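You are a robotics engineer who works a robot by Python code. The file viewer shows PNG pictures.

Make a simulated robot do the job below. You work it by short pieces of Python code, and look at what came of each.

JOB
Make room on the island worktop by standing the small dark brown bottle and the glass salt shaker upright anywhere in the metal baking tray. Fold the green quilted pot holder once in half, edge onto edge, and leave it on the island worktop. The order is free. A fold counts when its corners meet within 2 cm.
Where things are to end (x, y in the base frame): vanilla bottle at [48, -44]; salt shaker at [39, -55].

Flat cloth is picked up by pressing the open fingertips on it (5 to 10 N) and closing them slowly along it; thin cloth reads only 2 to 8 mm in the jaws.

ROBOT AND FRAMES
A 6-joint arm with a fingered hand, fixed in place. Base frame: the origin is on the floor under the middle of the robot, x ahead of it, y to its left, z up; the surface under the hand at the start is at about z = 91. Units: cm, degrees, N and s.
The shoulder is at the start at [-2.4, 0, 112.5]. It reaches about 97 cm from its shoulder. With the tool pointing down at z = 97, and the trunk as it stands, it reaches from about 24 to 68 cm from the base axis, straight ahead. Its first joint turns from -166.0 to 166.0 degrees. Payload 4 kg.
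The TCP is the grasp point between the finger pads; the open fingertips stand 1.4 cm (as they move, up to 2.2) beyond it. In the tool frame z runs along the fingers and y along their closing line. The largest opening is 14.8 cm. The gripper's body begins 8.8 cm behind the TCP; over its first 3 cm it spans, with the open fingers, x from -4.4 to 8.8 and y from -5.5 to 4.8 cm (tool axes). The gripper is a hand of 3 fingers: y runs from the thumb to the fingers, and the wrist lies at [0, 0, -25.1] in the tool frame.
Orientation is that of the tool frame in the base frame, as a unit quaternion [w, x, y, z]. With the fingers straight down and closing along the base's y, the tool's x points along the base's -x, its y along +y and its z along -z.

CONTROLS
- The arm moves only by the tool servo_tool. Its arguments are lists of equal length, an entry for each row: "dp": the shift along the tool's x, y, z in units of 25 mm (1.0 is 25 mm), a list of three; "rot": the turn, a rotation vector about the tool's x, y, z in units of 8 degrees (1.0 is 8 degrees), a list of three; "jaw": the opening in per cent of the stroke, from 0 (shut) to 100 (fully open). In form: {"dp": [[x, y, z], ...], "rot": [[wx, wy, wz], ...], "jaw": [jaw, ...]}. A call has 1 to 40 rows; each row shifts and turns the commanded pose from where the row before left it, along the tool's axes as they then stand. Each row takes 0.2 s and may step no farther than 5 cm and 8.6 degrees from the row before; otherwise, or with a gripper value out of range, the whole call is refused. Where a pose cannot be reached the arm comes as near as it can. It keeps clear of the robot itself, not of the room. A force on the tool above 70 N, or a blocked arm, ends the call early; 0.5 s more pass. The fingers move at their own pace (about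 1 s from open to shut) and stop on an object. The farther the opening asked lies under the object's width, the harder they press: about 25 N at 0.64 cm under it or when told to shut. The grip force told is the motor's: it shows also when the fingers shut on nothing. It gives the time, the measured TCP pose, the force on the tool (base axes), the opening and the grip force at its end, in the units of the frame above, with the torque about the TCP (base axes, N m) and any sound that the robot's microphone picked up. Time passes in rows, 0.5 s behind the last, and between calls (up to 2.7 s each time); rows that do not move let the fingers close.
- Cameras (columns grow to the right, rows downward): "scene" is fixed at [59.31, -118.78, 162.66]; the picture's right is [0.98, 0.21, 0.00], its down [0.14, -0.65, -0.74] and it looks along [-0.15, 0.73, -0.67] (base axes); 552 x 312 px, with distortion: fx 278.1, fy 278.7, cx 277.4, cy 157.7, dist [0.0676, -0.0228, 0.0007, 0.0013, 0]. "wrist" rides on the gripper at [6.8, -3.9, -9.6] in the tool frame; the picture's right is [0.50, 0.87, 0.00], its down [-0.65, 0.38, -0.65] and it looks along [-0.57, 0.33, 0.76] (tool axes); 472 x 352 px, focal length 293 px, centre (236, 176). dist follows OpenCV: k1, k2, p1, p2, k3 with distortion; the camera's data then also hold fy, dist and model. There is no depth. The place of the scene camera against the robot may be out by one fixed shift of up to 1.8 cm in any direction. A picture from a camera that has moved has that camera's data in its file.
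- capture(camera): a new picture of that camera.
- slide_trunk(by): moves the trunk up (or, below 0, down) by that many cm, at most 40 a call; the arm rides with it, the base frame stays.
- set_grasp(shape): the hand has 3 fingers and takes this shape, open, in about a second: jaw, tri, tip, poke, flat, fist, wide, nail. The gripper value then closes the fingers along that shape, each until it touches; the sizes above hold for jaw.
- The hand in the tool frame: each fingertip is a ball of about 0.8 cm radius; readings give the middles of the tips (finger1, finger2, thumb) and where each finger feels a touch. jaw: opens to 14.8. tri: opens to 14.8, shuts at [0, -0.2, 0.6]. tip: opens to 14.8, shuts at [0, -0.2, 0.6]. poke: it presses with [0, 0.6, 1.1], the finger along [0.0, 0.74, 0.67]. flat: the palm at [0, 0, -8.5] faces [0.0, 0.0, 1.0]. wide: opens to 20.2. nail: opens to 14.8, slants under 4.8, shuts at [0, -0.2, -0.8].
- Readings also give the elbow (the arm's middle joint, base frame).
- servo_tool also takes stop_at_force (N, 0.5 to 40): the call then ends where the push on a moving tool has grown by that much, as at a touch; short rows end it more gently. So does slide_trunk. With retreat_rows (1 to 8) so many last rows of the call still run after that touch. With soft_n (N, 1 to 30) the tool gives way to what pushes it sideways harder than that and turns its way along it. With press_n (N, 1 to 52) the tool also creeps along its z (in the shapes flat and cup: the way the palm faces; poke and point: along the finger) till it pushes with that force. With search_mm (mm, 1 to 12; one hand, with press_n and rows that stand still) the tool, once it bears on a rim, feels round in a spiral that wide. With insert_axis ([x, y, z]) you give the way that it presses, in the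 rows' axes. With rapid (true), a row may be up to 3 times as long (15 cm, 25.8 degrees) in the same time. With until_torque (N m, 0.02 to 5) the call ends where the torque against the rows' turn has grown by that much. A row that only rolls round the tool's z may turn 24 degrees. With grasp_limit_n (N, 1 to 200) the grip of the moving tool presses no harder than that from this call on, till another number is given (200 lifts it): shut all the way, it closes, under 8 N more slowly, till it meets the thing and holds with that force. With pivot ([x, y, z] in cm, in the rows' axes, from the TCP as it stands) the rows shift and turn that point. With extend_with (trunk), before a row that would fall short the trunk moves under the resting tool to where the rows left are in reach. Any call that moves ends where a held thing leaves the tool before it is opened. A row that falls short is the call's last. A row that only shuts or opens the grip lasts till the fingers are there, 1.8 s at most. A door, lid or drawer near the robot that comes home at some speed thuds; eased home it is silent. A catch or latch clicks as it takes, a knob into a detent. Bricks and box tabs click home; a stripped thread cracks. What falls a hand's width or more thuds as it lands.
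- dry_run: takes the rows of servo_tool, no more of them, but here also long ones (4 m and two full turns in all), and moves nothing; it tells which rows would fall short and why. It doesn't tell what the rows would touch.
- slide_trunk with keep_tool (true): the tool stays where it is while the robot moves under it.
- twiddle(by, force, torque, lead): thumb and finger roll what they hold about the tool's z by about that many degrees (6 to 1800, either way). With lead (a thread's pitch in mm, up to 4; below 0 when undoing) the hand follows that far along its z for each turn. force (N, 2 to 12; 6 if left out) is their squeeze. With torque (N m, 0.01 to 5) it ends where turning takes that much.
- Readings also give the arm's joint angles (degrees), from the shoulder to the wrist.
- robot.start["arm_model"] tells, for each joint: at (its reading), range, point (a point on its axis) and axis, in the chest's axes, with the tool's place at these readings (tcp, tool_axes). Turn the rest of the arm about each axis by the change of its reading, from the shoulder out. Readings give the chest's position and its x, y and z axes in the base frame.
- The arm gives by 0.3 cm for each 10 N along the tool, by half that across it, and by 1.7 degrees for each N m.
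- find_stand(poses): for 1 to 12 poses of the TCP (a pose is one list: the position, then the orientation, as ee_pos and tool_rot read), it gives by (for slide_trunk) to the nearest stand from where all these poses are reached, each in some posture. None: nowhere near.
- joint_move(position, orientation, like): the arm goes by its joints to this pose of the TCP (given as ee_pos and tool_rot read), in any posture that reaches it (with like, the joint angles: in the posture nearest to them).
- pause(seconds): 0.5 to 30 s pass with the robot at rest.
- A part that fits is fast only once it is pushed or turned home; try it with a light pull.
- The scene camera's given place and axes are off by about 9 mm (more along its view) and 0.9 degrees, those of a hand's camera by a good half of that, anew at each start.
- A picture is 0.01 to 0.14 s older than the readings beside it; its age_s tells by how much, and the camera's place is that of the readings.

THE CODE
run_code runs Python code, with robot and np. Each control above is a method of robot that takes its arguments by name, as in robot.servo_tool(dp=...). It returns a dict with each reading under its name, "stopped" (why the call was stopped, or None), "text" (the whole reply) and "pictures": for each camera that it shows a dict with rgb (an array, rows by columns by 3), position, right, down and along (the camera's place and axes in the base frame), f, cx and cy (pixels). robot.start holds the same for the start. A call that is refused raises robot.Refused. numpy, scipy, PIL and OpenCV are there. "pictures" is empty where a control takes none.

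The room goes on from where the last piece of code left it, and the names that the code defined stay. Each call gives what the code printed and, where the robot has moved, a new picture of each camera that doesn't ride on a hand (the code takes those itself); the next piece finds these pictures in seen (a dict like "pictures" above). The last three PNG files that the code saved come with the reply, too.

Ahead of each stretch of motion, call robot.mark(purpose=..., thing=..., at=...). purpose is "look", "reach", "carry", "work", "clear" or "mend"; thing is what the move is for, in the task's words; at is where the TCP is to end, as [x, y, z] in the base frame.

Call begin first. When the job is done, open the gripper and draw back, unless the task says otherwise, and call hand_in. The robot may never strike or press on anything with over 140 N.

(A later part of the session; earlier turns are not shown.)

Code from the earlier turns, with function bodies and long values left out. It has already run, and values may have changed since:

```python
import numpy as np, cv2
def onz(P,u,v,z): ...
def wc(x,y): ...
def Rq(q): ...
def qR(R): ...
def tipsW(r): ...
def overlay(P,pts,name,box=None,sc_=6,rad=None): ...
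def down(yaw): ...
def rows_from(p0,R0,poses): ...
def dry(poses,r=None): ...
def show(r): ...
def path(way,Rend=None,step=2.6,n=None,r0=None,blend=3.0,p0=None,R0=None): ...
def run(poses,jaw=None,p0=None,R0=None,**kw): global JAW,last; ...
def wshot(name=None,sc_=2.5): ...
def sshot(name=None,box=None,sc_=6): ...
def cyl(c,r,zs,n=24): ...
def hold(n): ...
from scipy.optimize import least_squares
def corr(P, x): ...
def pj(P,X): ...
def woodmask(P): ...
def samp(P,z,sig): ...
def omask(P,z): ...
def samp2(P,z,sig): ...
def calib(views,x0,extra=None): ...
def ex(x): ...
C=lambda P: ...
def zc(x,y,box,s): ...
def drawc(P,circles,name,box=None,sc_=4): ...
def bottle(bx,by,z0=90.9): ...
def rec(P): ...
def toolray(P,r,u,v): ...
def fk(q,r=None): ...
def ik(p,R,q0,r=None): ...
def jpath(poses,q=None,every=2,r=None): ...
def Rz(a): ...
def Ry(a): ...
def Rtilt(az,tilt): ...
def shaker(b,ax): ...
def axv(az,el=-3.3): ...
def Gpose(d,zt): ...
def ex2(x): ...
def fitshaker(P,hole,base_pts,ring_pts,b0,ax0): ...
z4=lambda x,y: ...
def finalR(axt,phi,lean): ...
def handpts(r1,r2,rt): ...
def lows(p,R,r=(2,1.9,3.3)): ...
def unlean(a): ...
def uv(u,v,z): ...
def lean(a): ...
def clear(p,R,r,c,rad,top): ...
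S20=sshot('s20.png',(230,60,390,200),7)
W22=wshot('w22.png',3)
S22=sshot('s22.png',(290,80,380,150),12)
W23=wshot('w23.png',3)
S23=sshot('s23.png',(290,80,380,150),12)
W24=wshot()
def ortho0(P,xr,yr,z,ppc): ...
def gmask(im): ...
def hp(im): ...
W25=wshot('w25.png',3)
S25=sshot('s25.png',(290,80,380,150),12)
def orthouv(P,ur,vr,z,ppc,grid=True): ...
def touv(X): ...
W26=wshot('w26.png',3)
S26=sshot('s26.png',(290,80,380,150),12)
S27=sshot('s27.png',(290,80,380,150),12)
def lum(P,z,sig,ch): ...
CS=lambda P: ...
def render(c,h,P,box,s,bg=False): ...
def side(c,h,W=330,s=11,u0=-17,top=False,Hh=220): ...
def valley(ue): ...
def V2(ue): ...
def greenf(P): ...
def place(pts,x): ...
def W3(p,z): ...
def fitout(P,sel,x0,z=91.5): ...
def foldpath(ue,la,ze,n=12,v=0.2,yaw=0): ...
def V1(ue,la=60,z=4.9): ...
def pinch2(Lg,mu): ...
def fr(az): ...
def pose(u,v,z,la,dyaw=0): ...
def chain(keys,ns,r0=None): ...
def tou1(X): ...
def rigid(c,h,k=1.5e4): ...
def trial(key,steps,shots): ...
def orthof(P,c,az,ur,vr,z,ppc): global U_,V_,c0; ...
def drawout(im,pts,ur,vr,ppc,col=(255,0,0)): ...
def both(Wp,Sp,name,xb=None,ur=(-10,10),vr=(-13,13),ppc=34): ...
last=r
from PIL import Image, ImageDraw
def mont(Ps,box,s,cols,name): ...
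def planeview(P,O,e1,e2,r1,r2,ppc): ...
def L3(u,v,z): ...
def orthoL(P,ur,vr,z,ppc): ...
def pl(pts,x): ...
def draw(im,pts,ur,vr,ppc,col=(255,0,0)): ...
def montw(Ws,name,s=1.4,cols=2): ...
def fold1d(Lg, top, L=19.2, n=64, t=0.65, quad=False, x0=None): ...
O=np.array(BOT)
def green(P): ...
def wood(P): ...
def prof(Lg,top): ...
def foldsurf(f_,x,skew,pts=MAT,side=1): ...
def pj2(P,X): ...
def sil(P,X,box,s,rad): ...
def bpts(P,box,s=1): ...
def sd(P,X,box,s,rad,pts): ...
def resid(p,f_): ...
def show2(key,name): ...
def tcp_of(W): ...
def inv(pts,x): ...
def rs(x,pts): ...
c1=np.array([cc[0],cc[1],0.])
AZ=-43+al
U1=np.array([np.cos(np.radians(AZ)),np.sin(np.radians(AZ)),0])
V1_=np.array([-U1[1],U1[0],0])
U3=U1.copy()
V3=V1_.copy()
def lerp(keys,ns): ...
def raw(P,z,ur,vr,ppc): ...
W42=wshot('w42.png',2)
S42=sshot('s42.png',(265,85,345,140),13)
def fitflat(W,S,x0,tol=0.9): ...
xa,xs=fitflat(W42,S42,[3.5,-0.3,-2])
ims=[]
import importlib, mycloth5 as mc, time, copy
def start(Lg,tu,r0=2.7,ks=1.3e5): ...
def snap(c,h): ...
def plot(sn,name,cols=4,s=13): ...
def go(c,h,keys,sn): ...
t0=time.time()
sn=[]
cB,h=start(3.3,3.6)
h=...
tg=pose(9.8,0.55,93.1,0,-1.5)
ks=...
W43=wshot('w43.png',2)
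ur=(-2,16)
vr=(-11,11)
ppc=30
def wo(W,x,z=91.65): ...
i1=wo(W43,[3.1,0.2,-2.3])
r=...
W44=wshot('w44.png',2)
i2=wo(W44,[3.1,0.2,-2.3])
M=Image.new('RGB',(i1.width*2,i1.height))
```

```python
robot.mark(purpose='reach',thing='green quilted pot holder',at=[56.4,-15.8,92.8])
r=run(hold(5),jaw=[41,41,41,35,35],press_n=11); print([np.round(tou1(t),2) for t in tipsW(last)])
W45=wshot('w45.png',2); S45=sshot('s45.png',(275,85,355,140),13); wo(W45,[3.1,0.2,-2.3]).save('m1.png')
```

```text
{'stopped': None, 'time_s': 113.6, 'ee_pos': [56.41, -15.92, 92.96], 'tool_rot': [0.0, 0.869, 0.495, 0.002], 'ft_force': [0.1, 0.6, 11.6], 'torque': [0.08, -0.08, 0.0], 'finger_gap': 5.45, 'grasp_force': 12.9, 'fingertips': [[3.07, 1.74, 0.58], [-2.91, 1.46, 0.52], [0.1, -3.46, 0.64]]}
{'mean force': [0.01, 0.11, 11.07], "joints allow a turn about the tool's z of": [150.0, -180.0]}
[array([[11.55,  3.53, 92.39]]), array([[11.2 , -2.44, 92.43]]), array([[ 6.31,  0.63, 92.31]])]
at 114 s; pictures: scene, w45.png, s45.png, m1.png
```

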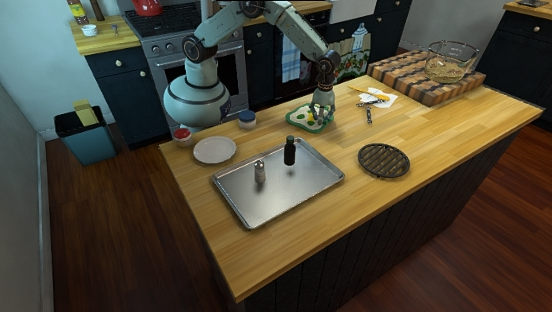

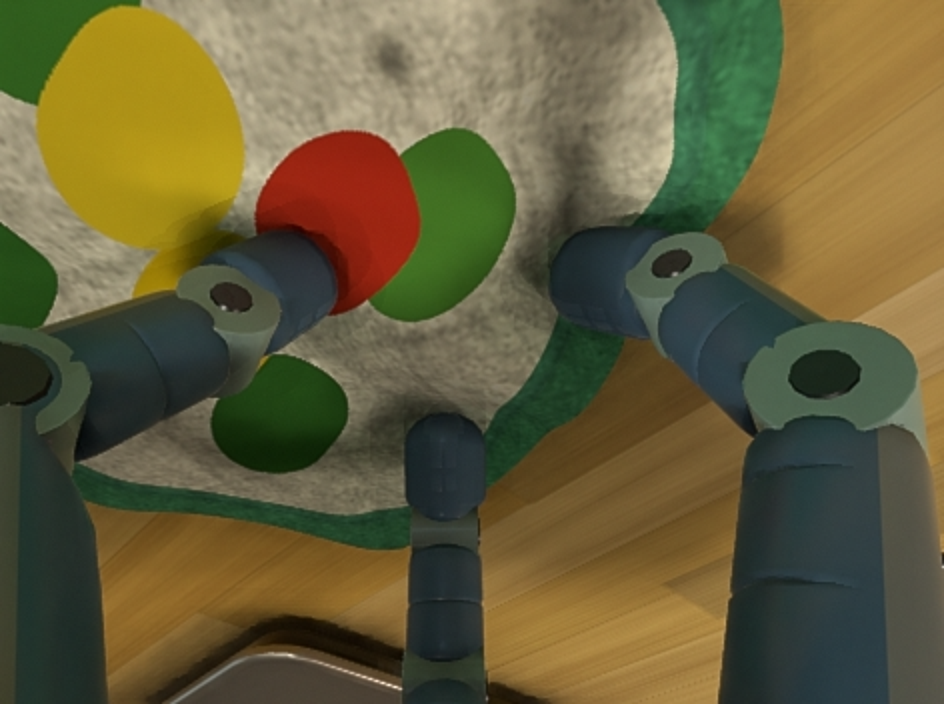

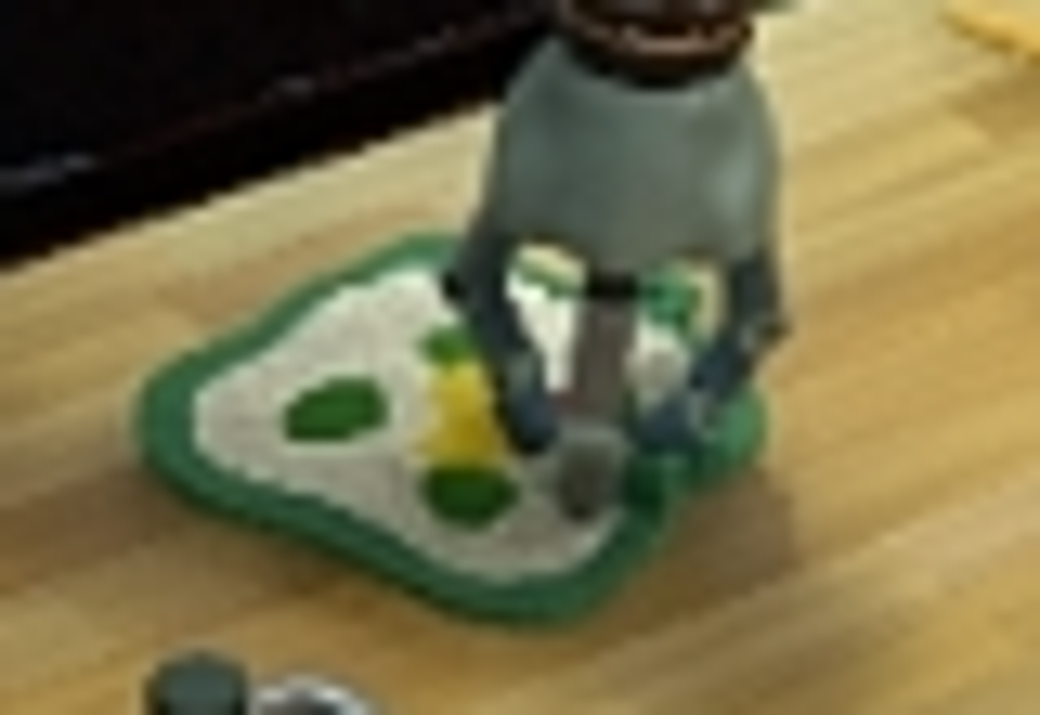

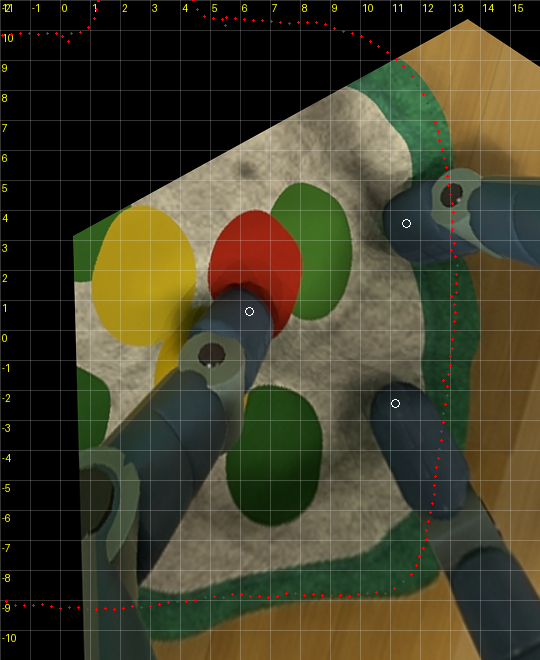

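```python
r=run(hold(5),jaw=[30,30,25,25,20],press_n=11); print([np.round(tou1(t),2) for t in tipsW(last)])
W46=wshot('w46.png',2); S46=sshot('s46.png',(275,85,355,140),13); wo(W46,[3.1,0.2,-2.3]).save('m1.png')
```

```text
{'stopped': None, 'time_s': 116.9, 'ee_pos': [56.42, -15.83, 92.71], 'tool_rot': [-0.002, 0.868, 0.496, 0.0], 'ft_force': [-0.4, 0.6, 13.5], 'torque': [0.05, 0.11, -0.03], 'finger_gap': 2.52, 'grasp_force': 1.9, 'fingertips': [[1.26, 0.73, 0.28], [-1.17, 0.69, 0.35], [0.02, -1.54, 0.27]]}
{'mean force': [-0.3, 0.3, 9.81], "joints allow a turn about the tool's z of": [150.0, -180.0]}
[array([[10.47,  1.82, 92.43]]), array([[10.41, -0.61, 92.36]]), array([[ 8.19,  0.6 , 92.45]])]
at 117 s; pictures: scene, w46.png, s46.png, m1.png
```

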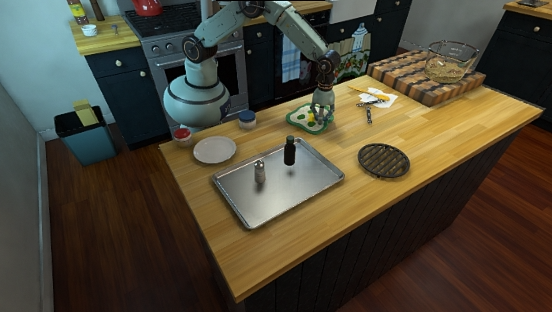

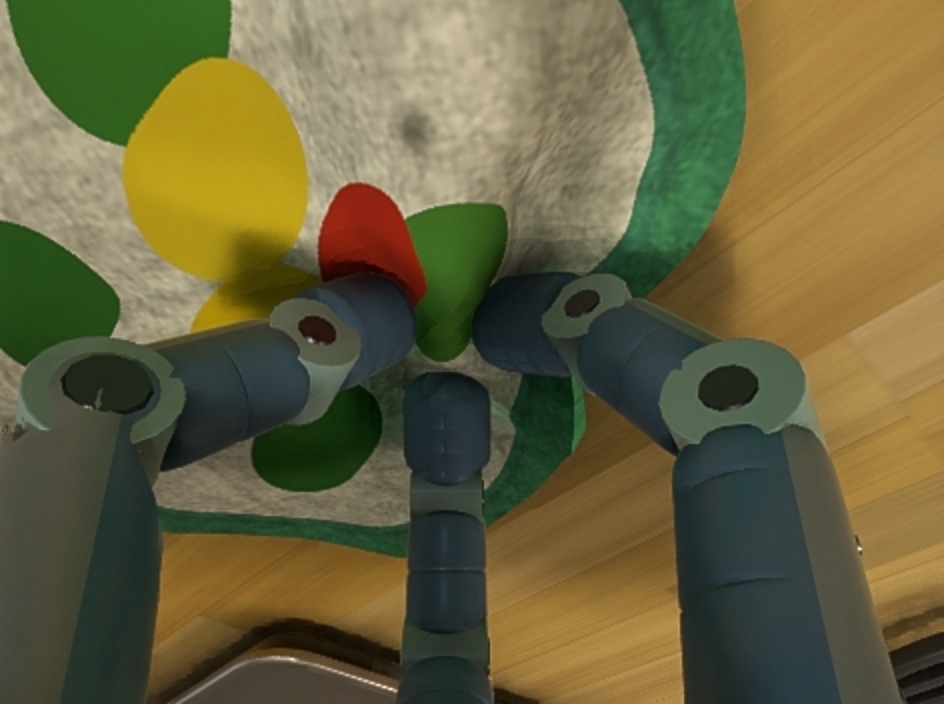

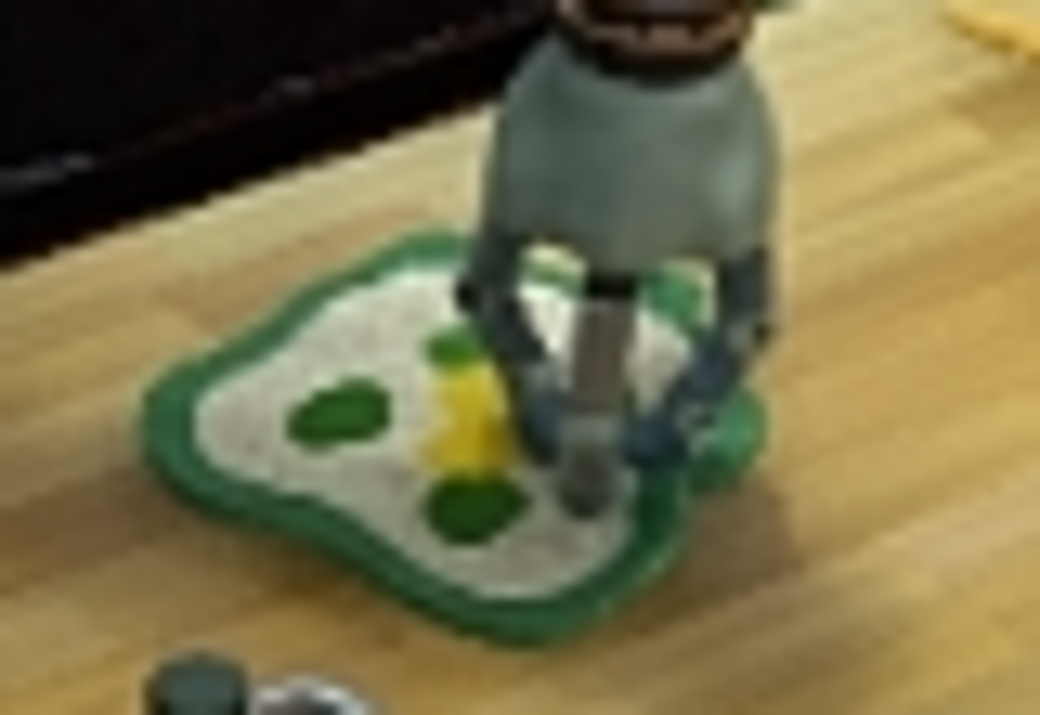

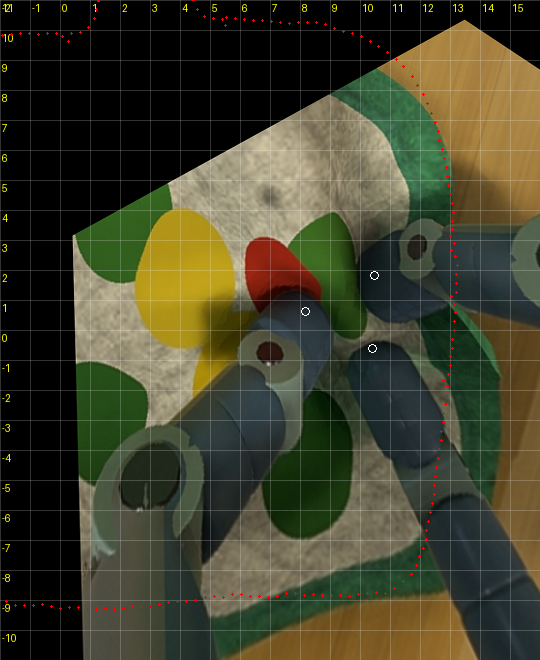

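```python
r=run(hold(4),jaw=[14,8,0,0],press_n=7); print([np.round(tou1(t),2) for t in tipsW(last)]); print(last['text'])
W47=wshot('w47.png',2); S47=sshot('s47.png',(275,85,355,140),13)
```

```text
{'stopped': None, 'time_s': 118.5, 'ee_pos': [56.44, -15.88, 92.57], 'tool_rot': [-0.002, 0.868, 0.497, 0.0], 'ft_force': [1.7, -0.4, 3.6], 'torque': [0.03, -0.01, 0.02], 'finger_gap': 1.74, 'grasp_force': 25.1, 'fingertips': [[0.51, 0.39, 0.11], [-0.36, 0.16, -0.06], [0.04, -0.67, 0.08]]}
{'mean force': [0.11, -0.26, 4.81], "joints allow a turn about the tool's z of": [150.0, -180.0]}
[array([[10.17,  1.04, 92.46]]), array([[ 9.93,  0.17, 92.63]]), array([[ 9.11,  0.58, 92.49]])]
time_s: 118.5
ee_pos: [56.44, -15.88, 92.57]
tool_rot: [-0.002, 0.868, 0.497, 0.0]
ft_force: [1.7, -0.4, 3.6]
mean force: [0.11, -0.26, 4.81]
torque: [0.03, -0.01, 0.02]
finger_gap: 1.74
grasp_force: 25.1
shape: jaw
fingertips: [[0.51, 0.39, 0.11], [-0.36, 0.16, -0.06], [0.04, -0.67, 0.08]]
joint angles: [15.4, 41.3, 0.0, 76.6, 2.4, 54.9, 13.9]
elbow: [27.48, -7.18, 134.33]
joints allow a turn about the tool's z of: [150.0, -180.0]
trunk travel left (down, up): [-27.5, 4.2]
chest position: [-5.47, 0.11, 113.1]
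chest axes: [[0.9913, 0.0, -0.132], [0.0, 1.0, -0.0001], [0.132, 0.0001, 0.9913]]
at 119 s; pictures: scene, w47.png, s47.png
```

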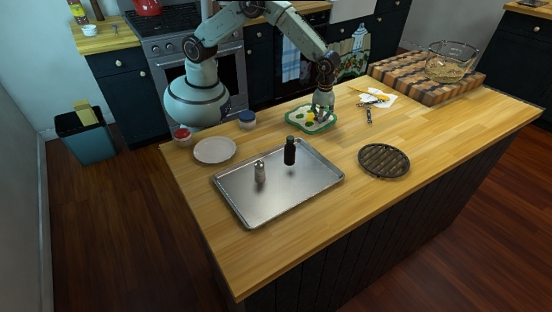

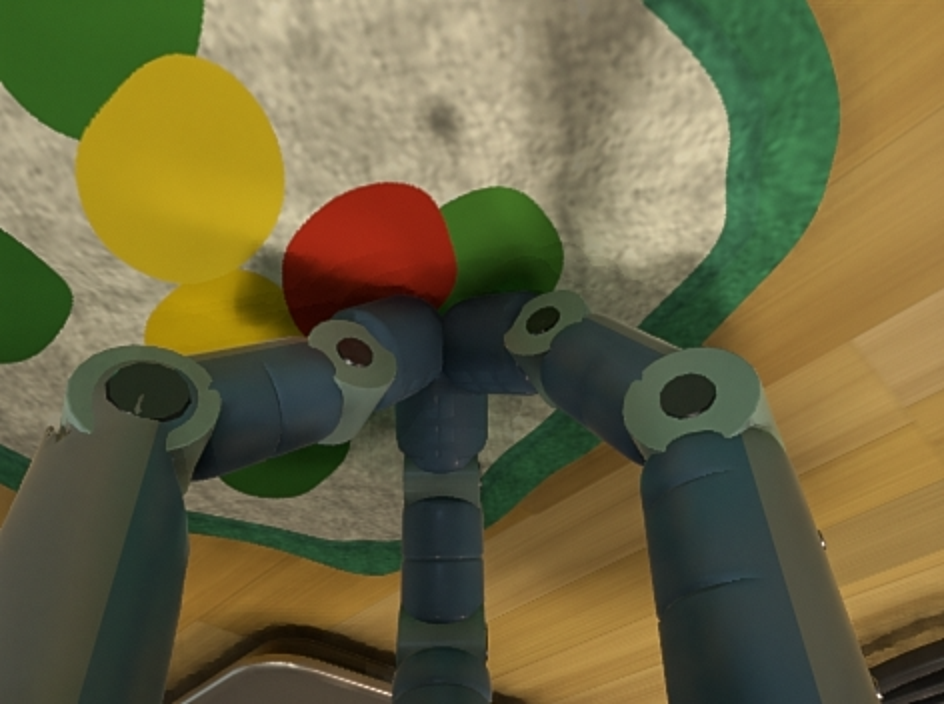

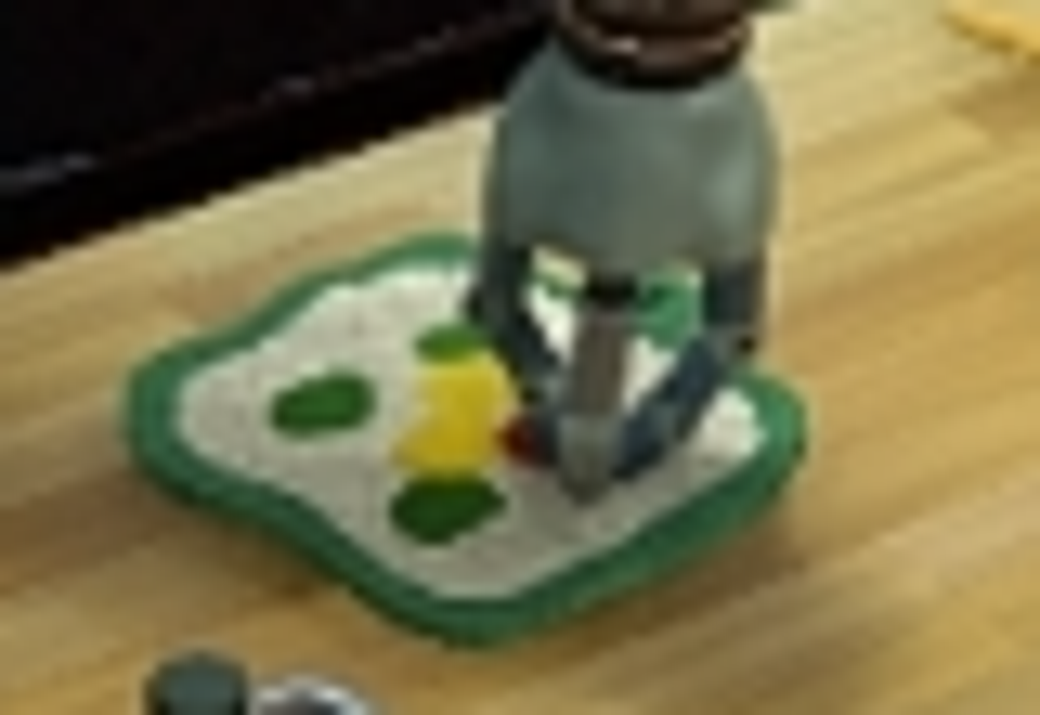

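```python
xa,xs=fitflat(W47,S47,[4.0,0,-2]); print(xa,xs)
ur=(-7,17);vr=(-12,13);ppc=27
ims=[wo(W47,xa),orthoL(CS(S47),ur,vr,91.5,ppc)]; draw(ims[1],pl(O,xa),ur,vr,ppc)
M=Image.new('RGB',(ims[0].width*2,ims[0].height))
for i,im in enumerate(ims): M.paste(im,(i*im.width,0))
M.save('m1.png')
Image.fromarray(W26['rgb']).resize((944,704),Image.BICUBIC).save('m2.png')
```

```text
[ 4.82 -0.21 -7.11] [ 4.59 -0.12 -6.68]
at 119 s; pictures: m1.png, m2.png
```

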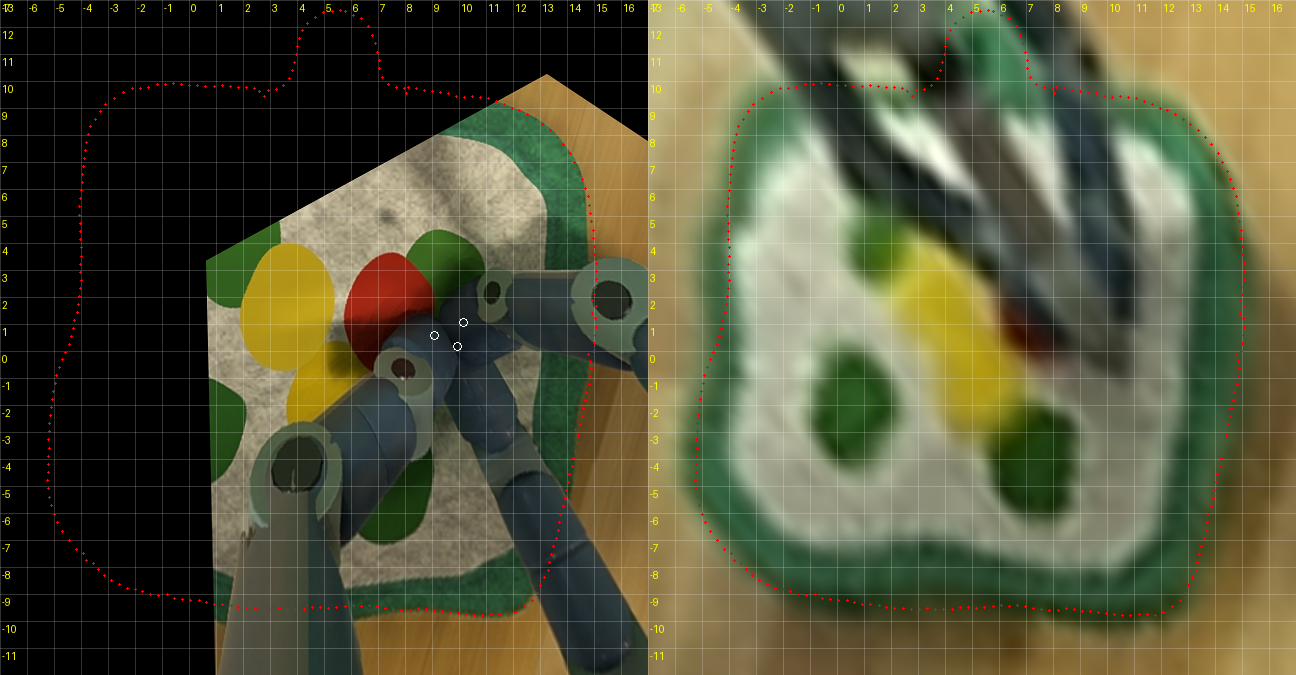

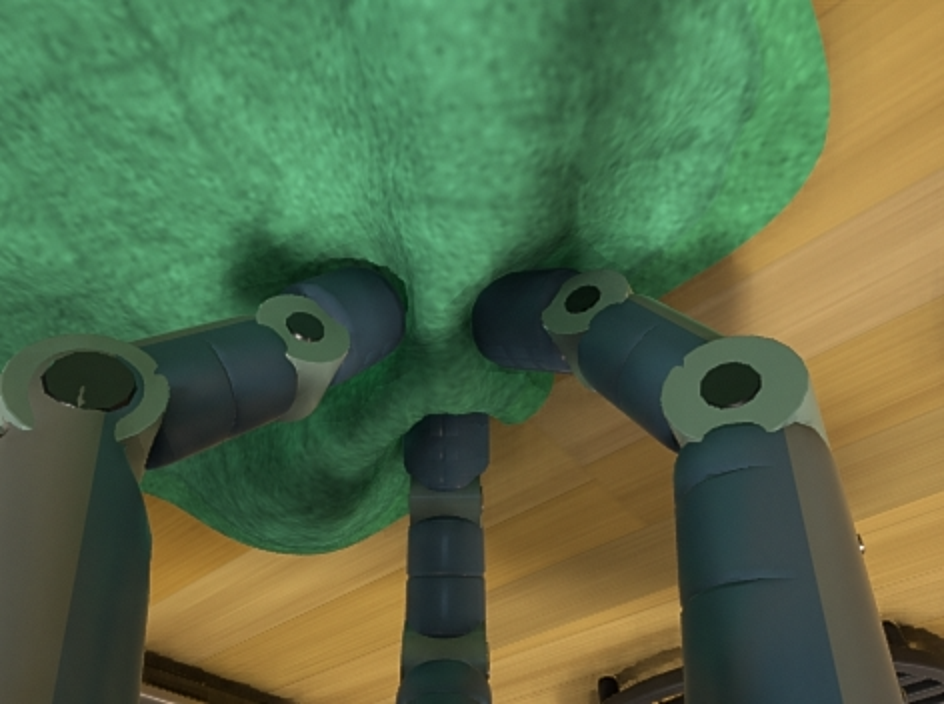

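```python
def setframe(u,v,daz):
    global c1,AZ,U1,V1_,U3,V3
    cc=L3(u,v,0); c1=np.array([cc[0],cc[1],0.]); AZ=AZ+daz
    U1=np.array([np.cos(np.radians(AZ)),np.sin(np.radians(AZ)),0]); V1_=np.array([-U1[1],U1[0],0]); U3=U1.copy(); V3=V1_.copy()
def state():
    R=Rq(last['tool_rot']).as_matrix(); z=R[:,2]; x=R[:,0]
    F=np.array(last['ft_force']); T=np.array(last['torque'])
    cop=np.array([-T[1],T[0],0])/max(F[2],1e-3)*100
    print('TCP',np.round(tou1(last['ee_pos'])[0],2),'lean %.1f roll %.1f dyaw %.1f'%(np.degrees(np.arctan2(z@U3,-z[2])),np.degrees(np.arcsin(z@V3)),np.degrees(np.arctan2(x[1],x[0]))-90-AZ),'cop u %.2f v %.2f'%(cop@U3,cop@V3),'tips',[np.round(tou1(t)[0],2).tolist() for t in tipsW(last)])
setframe(4.72,-0.17,-7.0); print(c1,AZ); state()
tg=pose(8.25,0.5,92.75,-4,0)
robot.mark(purpose='mend',thing='green quilted pot holder',at=[float(round(x,1)) for x in tg[0]])
u0,v0,_=tou1(last['ee_pos'])[0]
ks=[(u0,v0,93.4,0,5.3),(u0+0.3,v0-0.1,94.2,-0.5,4.5),(u0+1.4,v0-0.4,94.5,-1.5,3),(7.7,0.6,94.4,-3,1),(8.25,0.5,93.8,-4,0),(8.25,0.5,93.2,-4,0),(8.25,0.5,92.75,-4,0)]
r=run([pose(*k) for k in ks],jaw=[12,12,40,60,60,60,60]); state()
W48=wshot('w48.png',2); ur=(-4,14);vr=(-11,11);ppc=30; wo(W48,[0,0,0]).save('m1.png')
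```

```text
[ 51.71 -13.96   0.  ] -36.982392911791514
TCP [ 4.93  1.31 92.57] lean -0.2 roll 0.1 dyaw 6.6 cop u -0.28 v 0.83 tips [[5.26, 1.87, 92.46], [5.13, 0.97, 92.63], [4.26, 1.28, 92.49]]
{'stopped': None, 'time_s': 120.3, 'ee_pos': [58.5, -18.46, 92.72], 'tool_rot': [-0.027, 0.89, 0.454, -0.016], 'ft_force': [-0.4, 0.5, 3.1], 'torque': [0.05, -0.08, 0.0], 'finger_gap': 8.91, 'grasp_force': 0.1, 'fingertips': [[4.44, 2.62, 0.61], [-4.55, 2.56, 0.52], [-0.06, -5.35, 0.63]]}
{'touch': [[4.36, 3.05, 1.49], [-4.55, 3.08, 1.48], None], "joints allow a turn about the tool's z of": [150.0, -190.0]}
TCP [ 8.13  0.49 92.72] lean -3.6 roll -0.3 dyaw 1.0 cop u 1.09 v 2.84 tips [[10.63, 4.98, 91.93], [10.74, -4.01, 92.06], [2.75, 0.33, 92.43]]
at 120 s; pictures: scene, w48.png, m1.png
```

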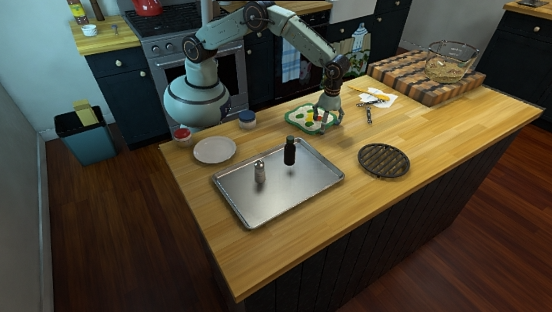

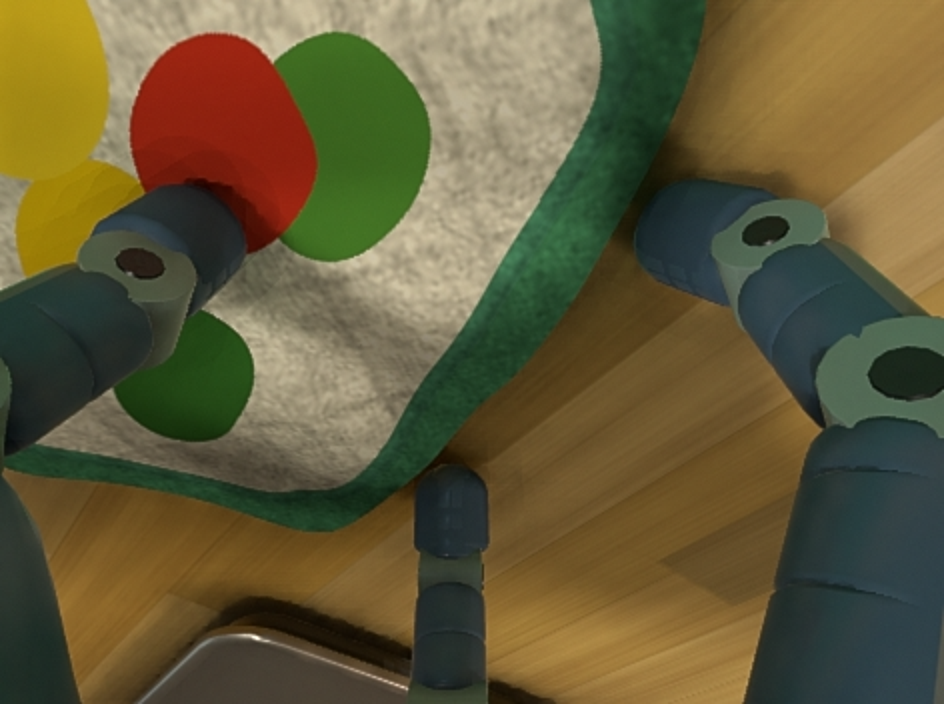

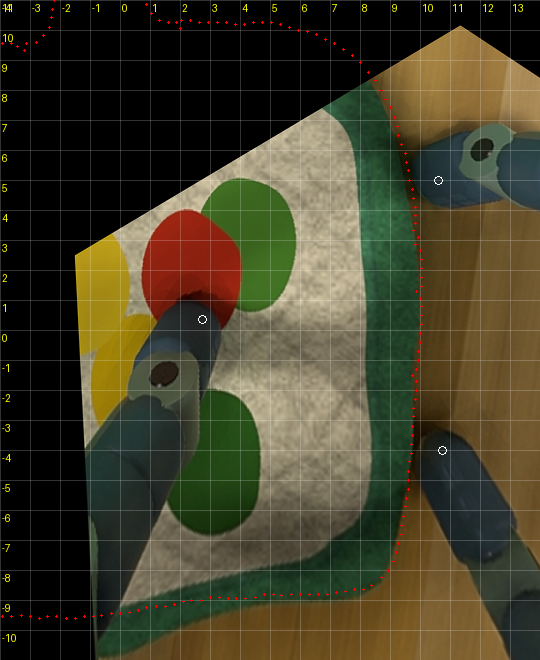

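```python
robot.mark(purpose='reach',thing='green quilted pot holder',at=[58.5,-18.5,92.5])
r=run(hold(9),jaw=[60,60,60,55,55,50,50,45,45],press_n=12); state()
W49=wshot('w49.png',2); S49=sshot('s49.png',(275,85,355,140),13)
```

```text
{'stopped': None, 'time_s': 123.5, 'ee_pos': [58.38, -18.39, 92.44], 'tool_rot': [-0.031, 0.891, 0.453, -0.017], 'ft_force': [-2.8, 1.5, 12.0], 'torque': [0.16, 0.23, 0.0], 'finger_gap': 7.7, 'grasp_force': 11.1, 'fingertips': [[1.06, 0.82, 0.07], [-1.1, 0.74, 0.09], [-0.04, -2.19, 0.26]]}
{'mean force': [-0.82, 0.32, 9.49], "joints allow a turn about the tool's z of": [150.0, -190.0]}
TCP [ 7.99  0.48 92.44] lean -4.0 roll -0.2 dyaw 0.9 cop u -2.33 v -0.09 tips [[8.79, 1.55, 92.31], [8.74, -0.61, 92.3], [5.79, 0.4, 92.34]]
at 124 s; pictures: scene, w49.png, s49.png
```

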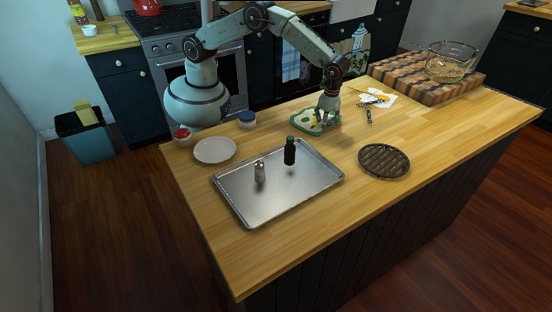

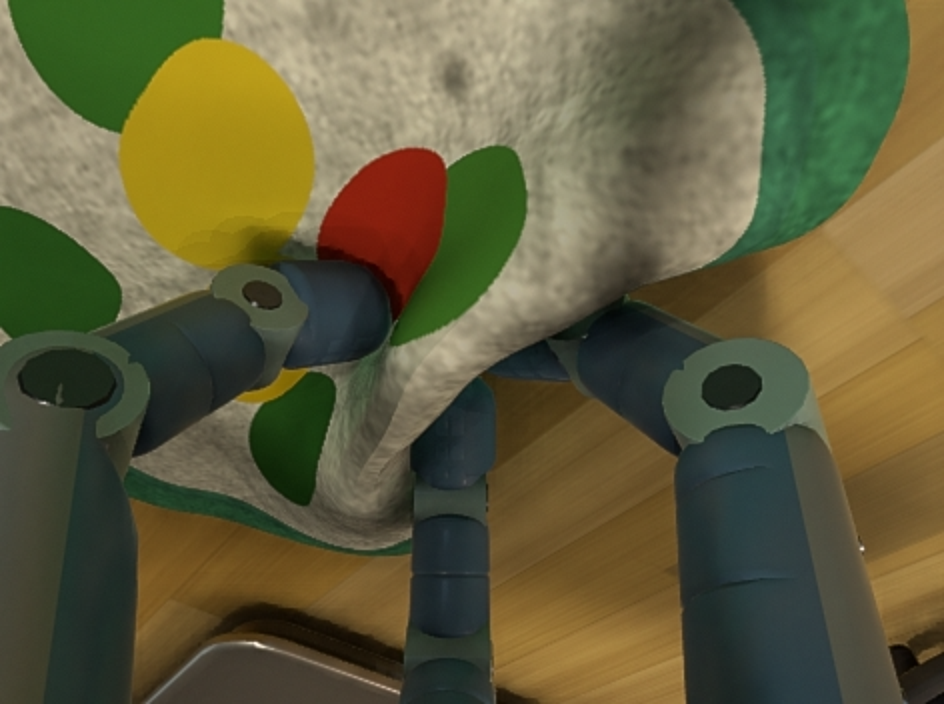

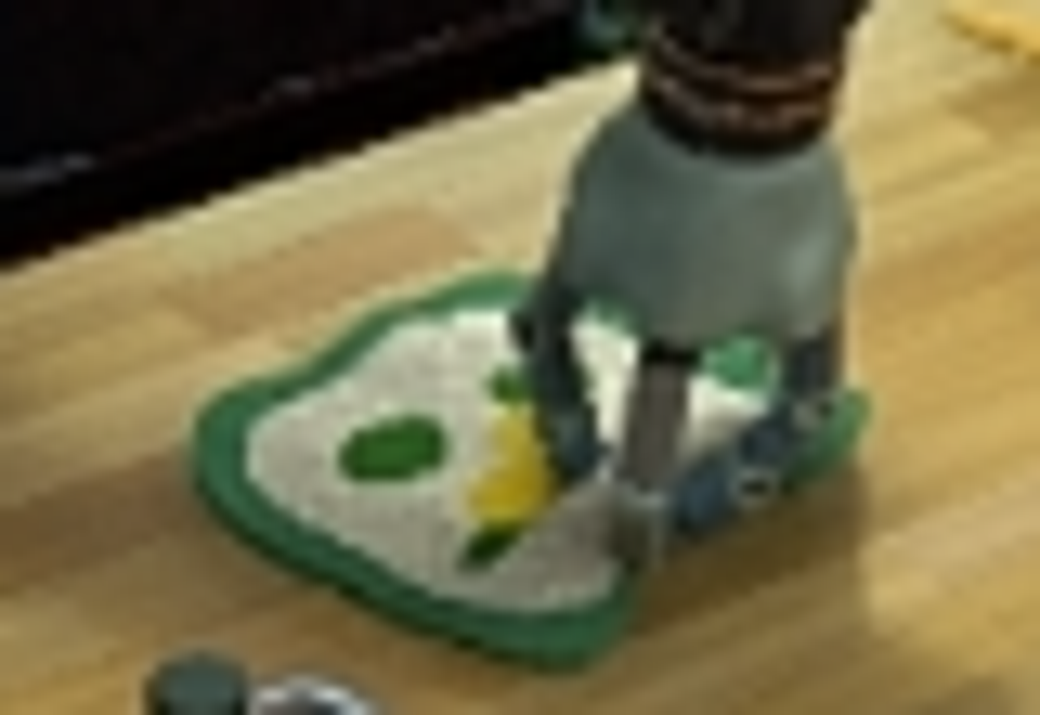

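```python
r=run(hold(3),jaw=[0,0,0],press_n=5,grasp_limit_n=16); state()
W50=wshot('w50.png',2); S50=sshot('s50.png',(275,85,355,140),13)
```

```text
{'stopped': None, 'time_s': 124.5, 'ee_pos': [58.52, -18.41, 92.49], 'tool_rot': [-0.029, 0.891, 0.453, -0.018], 'ft_force': [-0.9, 0.6, 6.2], 'torque': [0.11, 0.13, -0.04], 'finger_gap': 2.48, 'grasp_force': 15.9, 'fingertips': [[0.85, 0.7, 0.19], [-0.63, 0.79, 0.05], [0.05, -1.68, 0.3]]}
{'mean force': [-2.13, 1.15, 7.86], "joints allow a turn about the tool's z of": [150.0, -190.0]}
TCP [ 8.12  0.54 92.49] lean -3.9 roll -0.4 dyaw 0.9 cop u -2.74 v 0.16 tips [[8.79, 1.4, 92.25], [8.91, -0.07, 92.39], [6.42, 0.57, 92.3]]
at 125 s; pictures: scene, w50.png, s50.png
```

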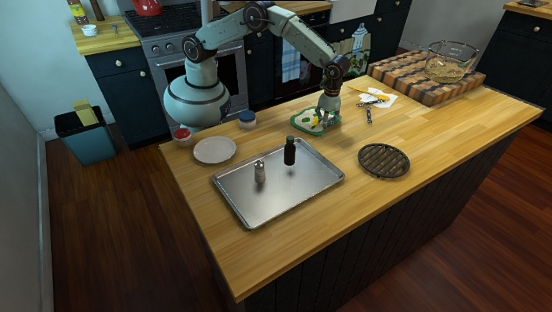

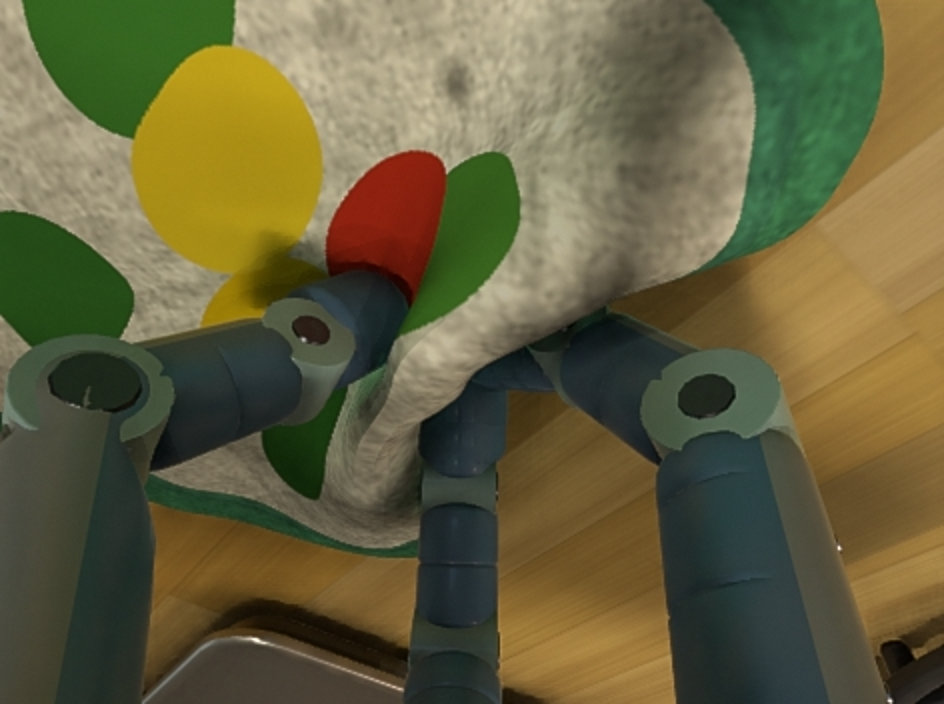

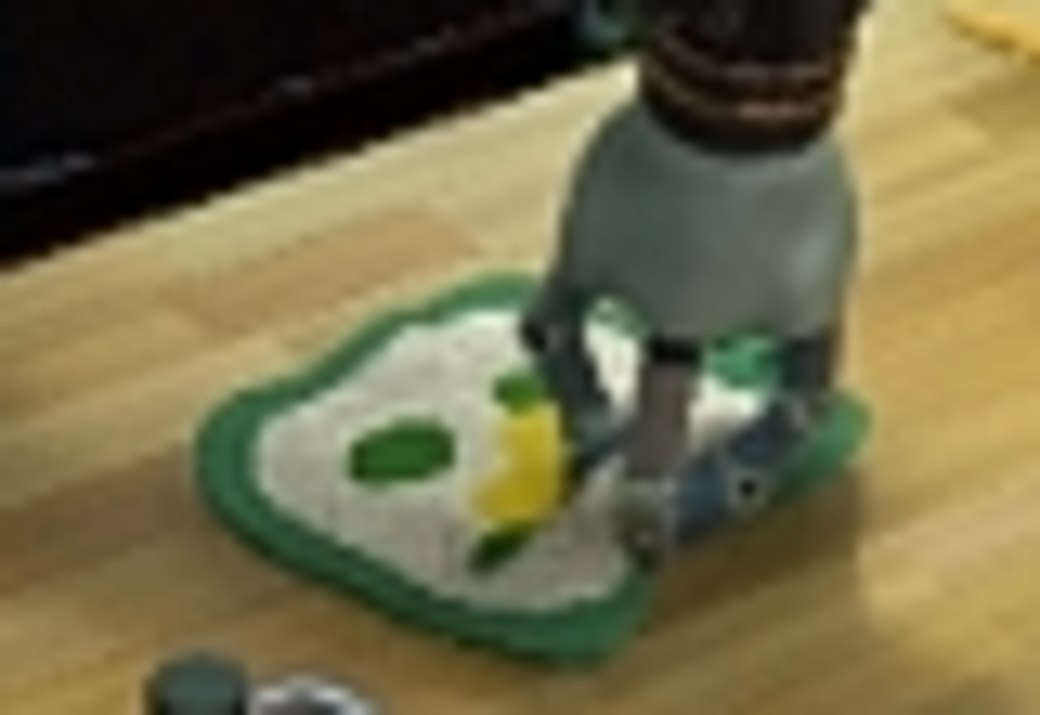

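```python
keys=[(8.12,0.54,92.5,-4,0.9),(8.1,0.5,94.2,0,0.5),(7.7,0.5,98,18,-1.5),(7.1,0.5,102.8,42,-4),(6.5,0.5,105.6,60,-5)]
ps=[pose(*k) for k in lerp(keys,[2,3,5,4])]
jpath(ps,every=2)
robot.mark(purpose='work',thing='green quilted pot holder',at=[float(round(x,1)) for x in ps[-1][0]])
r=run(ps,jaw=0); state()
W51=wshot('w51.png',2); S51=sshot('s51.png',(275,70,355,140),12)
```

```text
0 [ 58.5 -18.4  93.4] [17. 46. 65.  3. 63. 16.] 0.0
2 [ 58.4 -18.4  95.5] [16. 39. 75. -0. 53. 20.] 0.0
4 [ 58.2 -18.2  98. ] [14. 31. 88. -9. 37. 30.] 0.0
6 [ 58.  -18.1  99.9] [ 12.  26.  97. -24.  27.  46.] 0.0
8 [ 57.8 -17.9 101.8] [ 10.  22. 104. -53.  21.  76.] 0.0
10 [ 57.6 -17.7 103.5] [  7.  20. 110. -87.  23. 111.] 0.0
12 [ 57.3 -17.6 104.9] [   5.   19.  115. -109.   31.  135.] 0.0
13 [ 57.2 -17.5 105.6] [   4.   19.  117. -116.   36.  142.] 0.0
{'stopped': None, 'time_s': 127.8, 'ee_pos': [57.12, -17.57, 105.44], 'tool_rot': [0.458, 0.789, 0.356, 0.2], 'ft_force': [0.7, -0.9, -0.3], 'torque': [0.07, 0.06, 0.04], 'finger_gap': 1.91, 'grasp_force': 15.7, 'fingertips': [[0.79, 0.97, 0.44], [-0.64, 1.12, 0.43], [0.03, -1.32, 0.33]]}
{"joints allow a turn about the tool's z of": [30.0, -310.0]}
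TCP [  6.49   0.37 105.44] lean 59.9 roll -4.5 dyaw -4.8 cop u -9003.91 v 1982.33 tips [[7.42, 1.09, 106.05], [7.37, -0.33, 106.2], [6.12, 0.42, 104.13]]
at 128 s; pictures: scene, w51.png, s51.png
```

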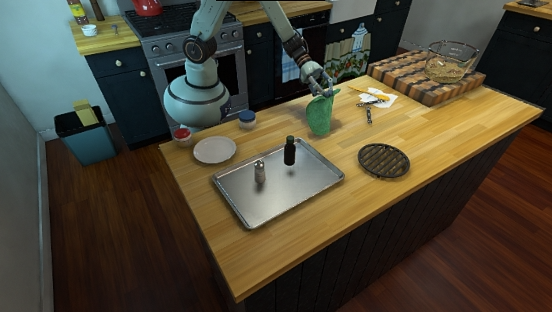

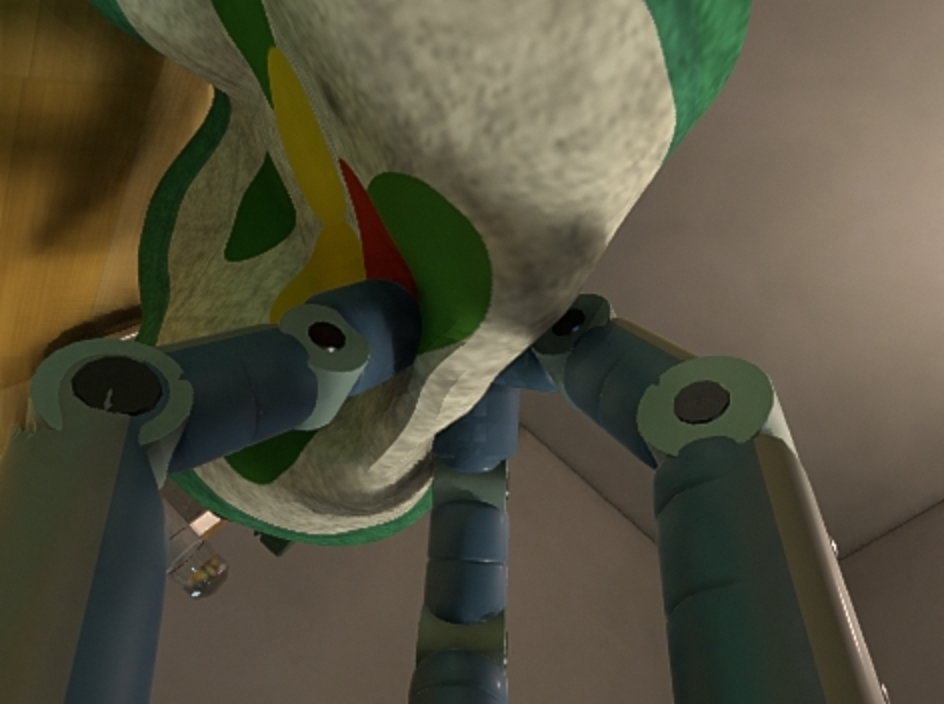

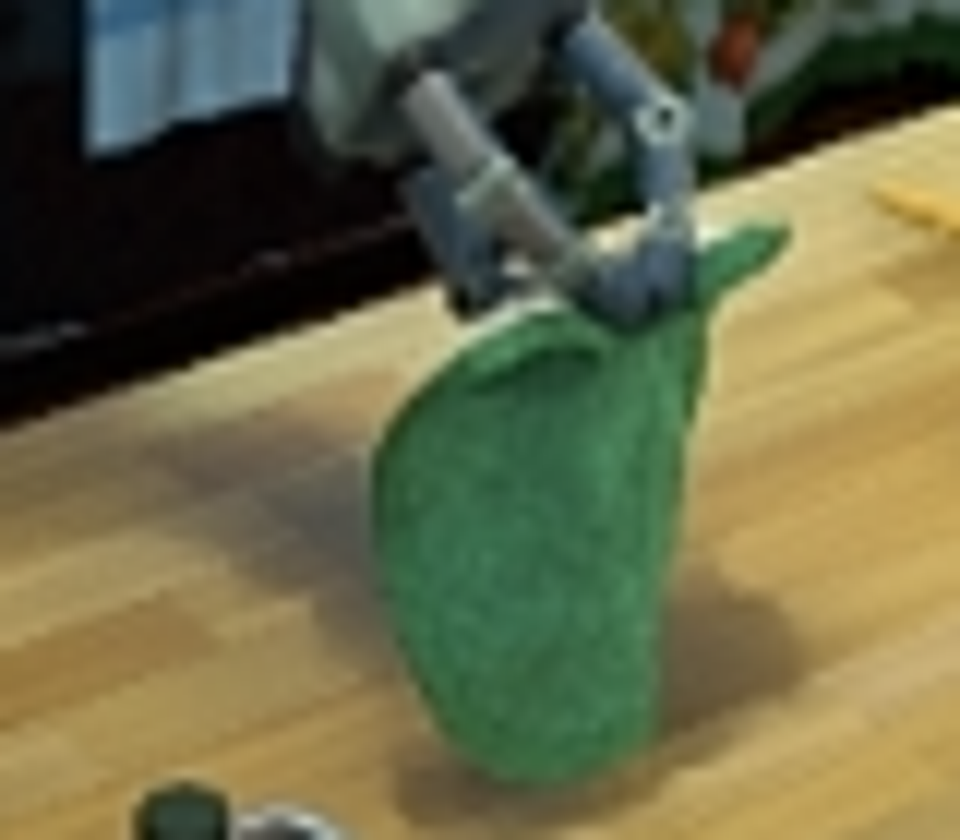

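```python
Wc=C(W51); Sc=CS(S51)
print(np.round(tou1(Wc['position']),2))
wp=np.array([(142,335),(138,260),(150,205),(175,160),(205,120),(214,92)])/2
wp2=np.array([(200,78),(165,55),(130,33),(95,5)])/2
wp3=np.array([(170,490),(215,520),(270,540),(330,546),(390,538),(428,518)])/2
box=(285,75,355,145); s=14
im=Image.fromarray(S51['rgb']).crop(box).resize(((box[2]-box[0])*s,(box[3]-box[1])*s),Image.BICUBIC); d=ImageDraw.Draw(im)
for pts_,hs in ((wp,(0.3,1.5,3,4.5)),(wp2,(5,7,9,11)),(wp3,(9,11,13))):
  for h,col in zip(hs,[(255,0,0),(255,255,0),(0,255,255),(255,0,255)]):
    X=np.array([onz(Wc,u,v,91+h) for u,v in pts_]); q=pj2(Sc,X)
    pts=[((a+0.5-box[0])*s,(b+0.5-box[1])*s) for a,b in q]; d.line(pts,fill=col)
    for x,y in pts: d.ellipse([x-2,y-2,x+2,y+2],fill=col)
    print(h,np.round(tou1(X)[:,:2],1).tolist())
for u in (0,4,8,12):
    q=pj2(Sc,np.array([L3(u,v,91) for v in (-10,0,10)])); pts=[((a+0.5-box[0])*s,(b+0.5-box[1])*s) for a,b in q]; d.line(pts,fill=(255,255,255)); d.text(pts[0],'u%d'%u)
for v in (-10,-5,0,5,10):
    q=pj2(Sc,np.array([L3(u,v,91) for u in (0,12)])); pts=[((a+0.5-box[0])*s,(b+0.5-box[1])*s) for a,b in q]; d.line(pts,fill=(255,255,255)); d.text(pts[1],'v%d'%v)
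im.save('m1.png')
```

```text
[[ -3.04   8.74 106.86]]
0.3 [[12.1, -16.4], [11.2, -10.9], [11.4, -8.0], [12.2, -6.0], [13.3, -4.4], [13.4, -3.2]]
1.5 [[10.9, -14.4], [10.1, -9.4], [10.3, -6.7], [11.0, -4.9], [12.0, -3.4], [12.2, -2.3]]
3 [[9.5, -12.0], [8.8, -7.5], [8.9, -5.1], [9.6, -3.5], [10.4, -2.1], [10.6, -1.2]]
4.5 [[8.0, -9.6], [7.4, -5.6], [7.5, -3.5], [8.1, -2.0], [8.9, -0.9], [9.0, -0.0]]
5 [[7.9, 0.8], [6.8, 1.5], [5.9, 2.0], [5.1, 2.5]]
7 [[5.9, 2.3], [5.0, 2.8], [4.3, 3.2], [3.6, 3.7]]
9 [[3.9, 3.7], [3.2, 4.1], [2.6, 4.5], [2.1, 4.8]]
11 [[1.9, 5.2], [1.4, 5.5], [1.0, 5.7], [0.6, 6.0]]
9 [[6.0, -12.3], [9.8, -20.3], [19.4, -37.7], [54.7, -96.3], [-604.1, 941.7], [-130.8, 182.0]]
11 [[3.3, -6.2], [6.1, -11.8], [12.8, -24.2], [37.8, -65.7], [-428.7, 669.5], [-93.5, 131.5]]
13 [[0.7, -0.0], [2.3, -3.3], [6.3, -10.6], [21.0, -35.0], [-253.4, 397.4], [-56.3, 80.9]]
at 128 s; pictures: m1.png
```

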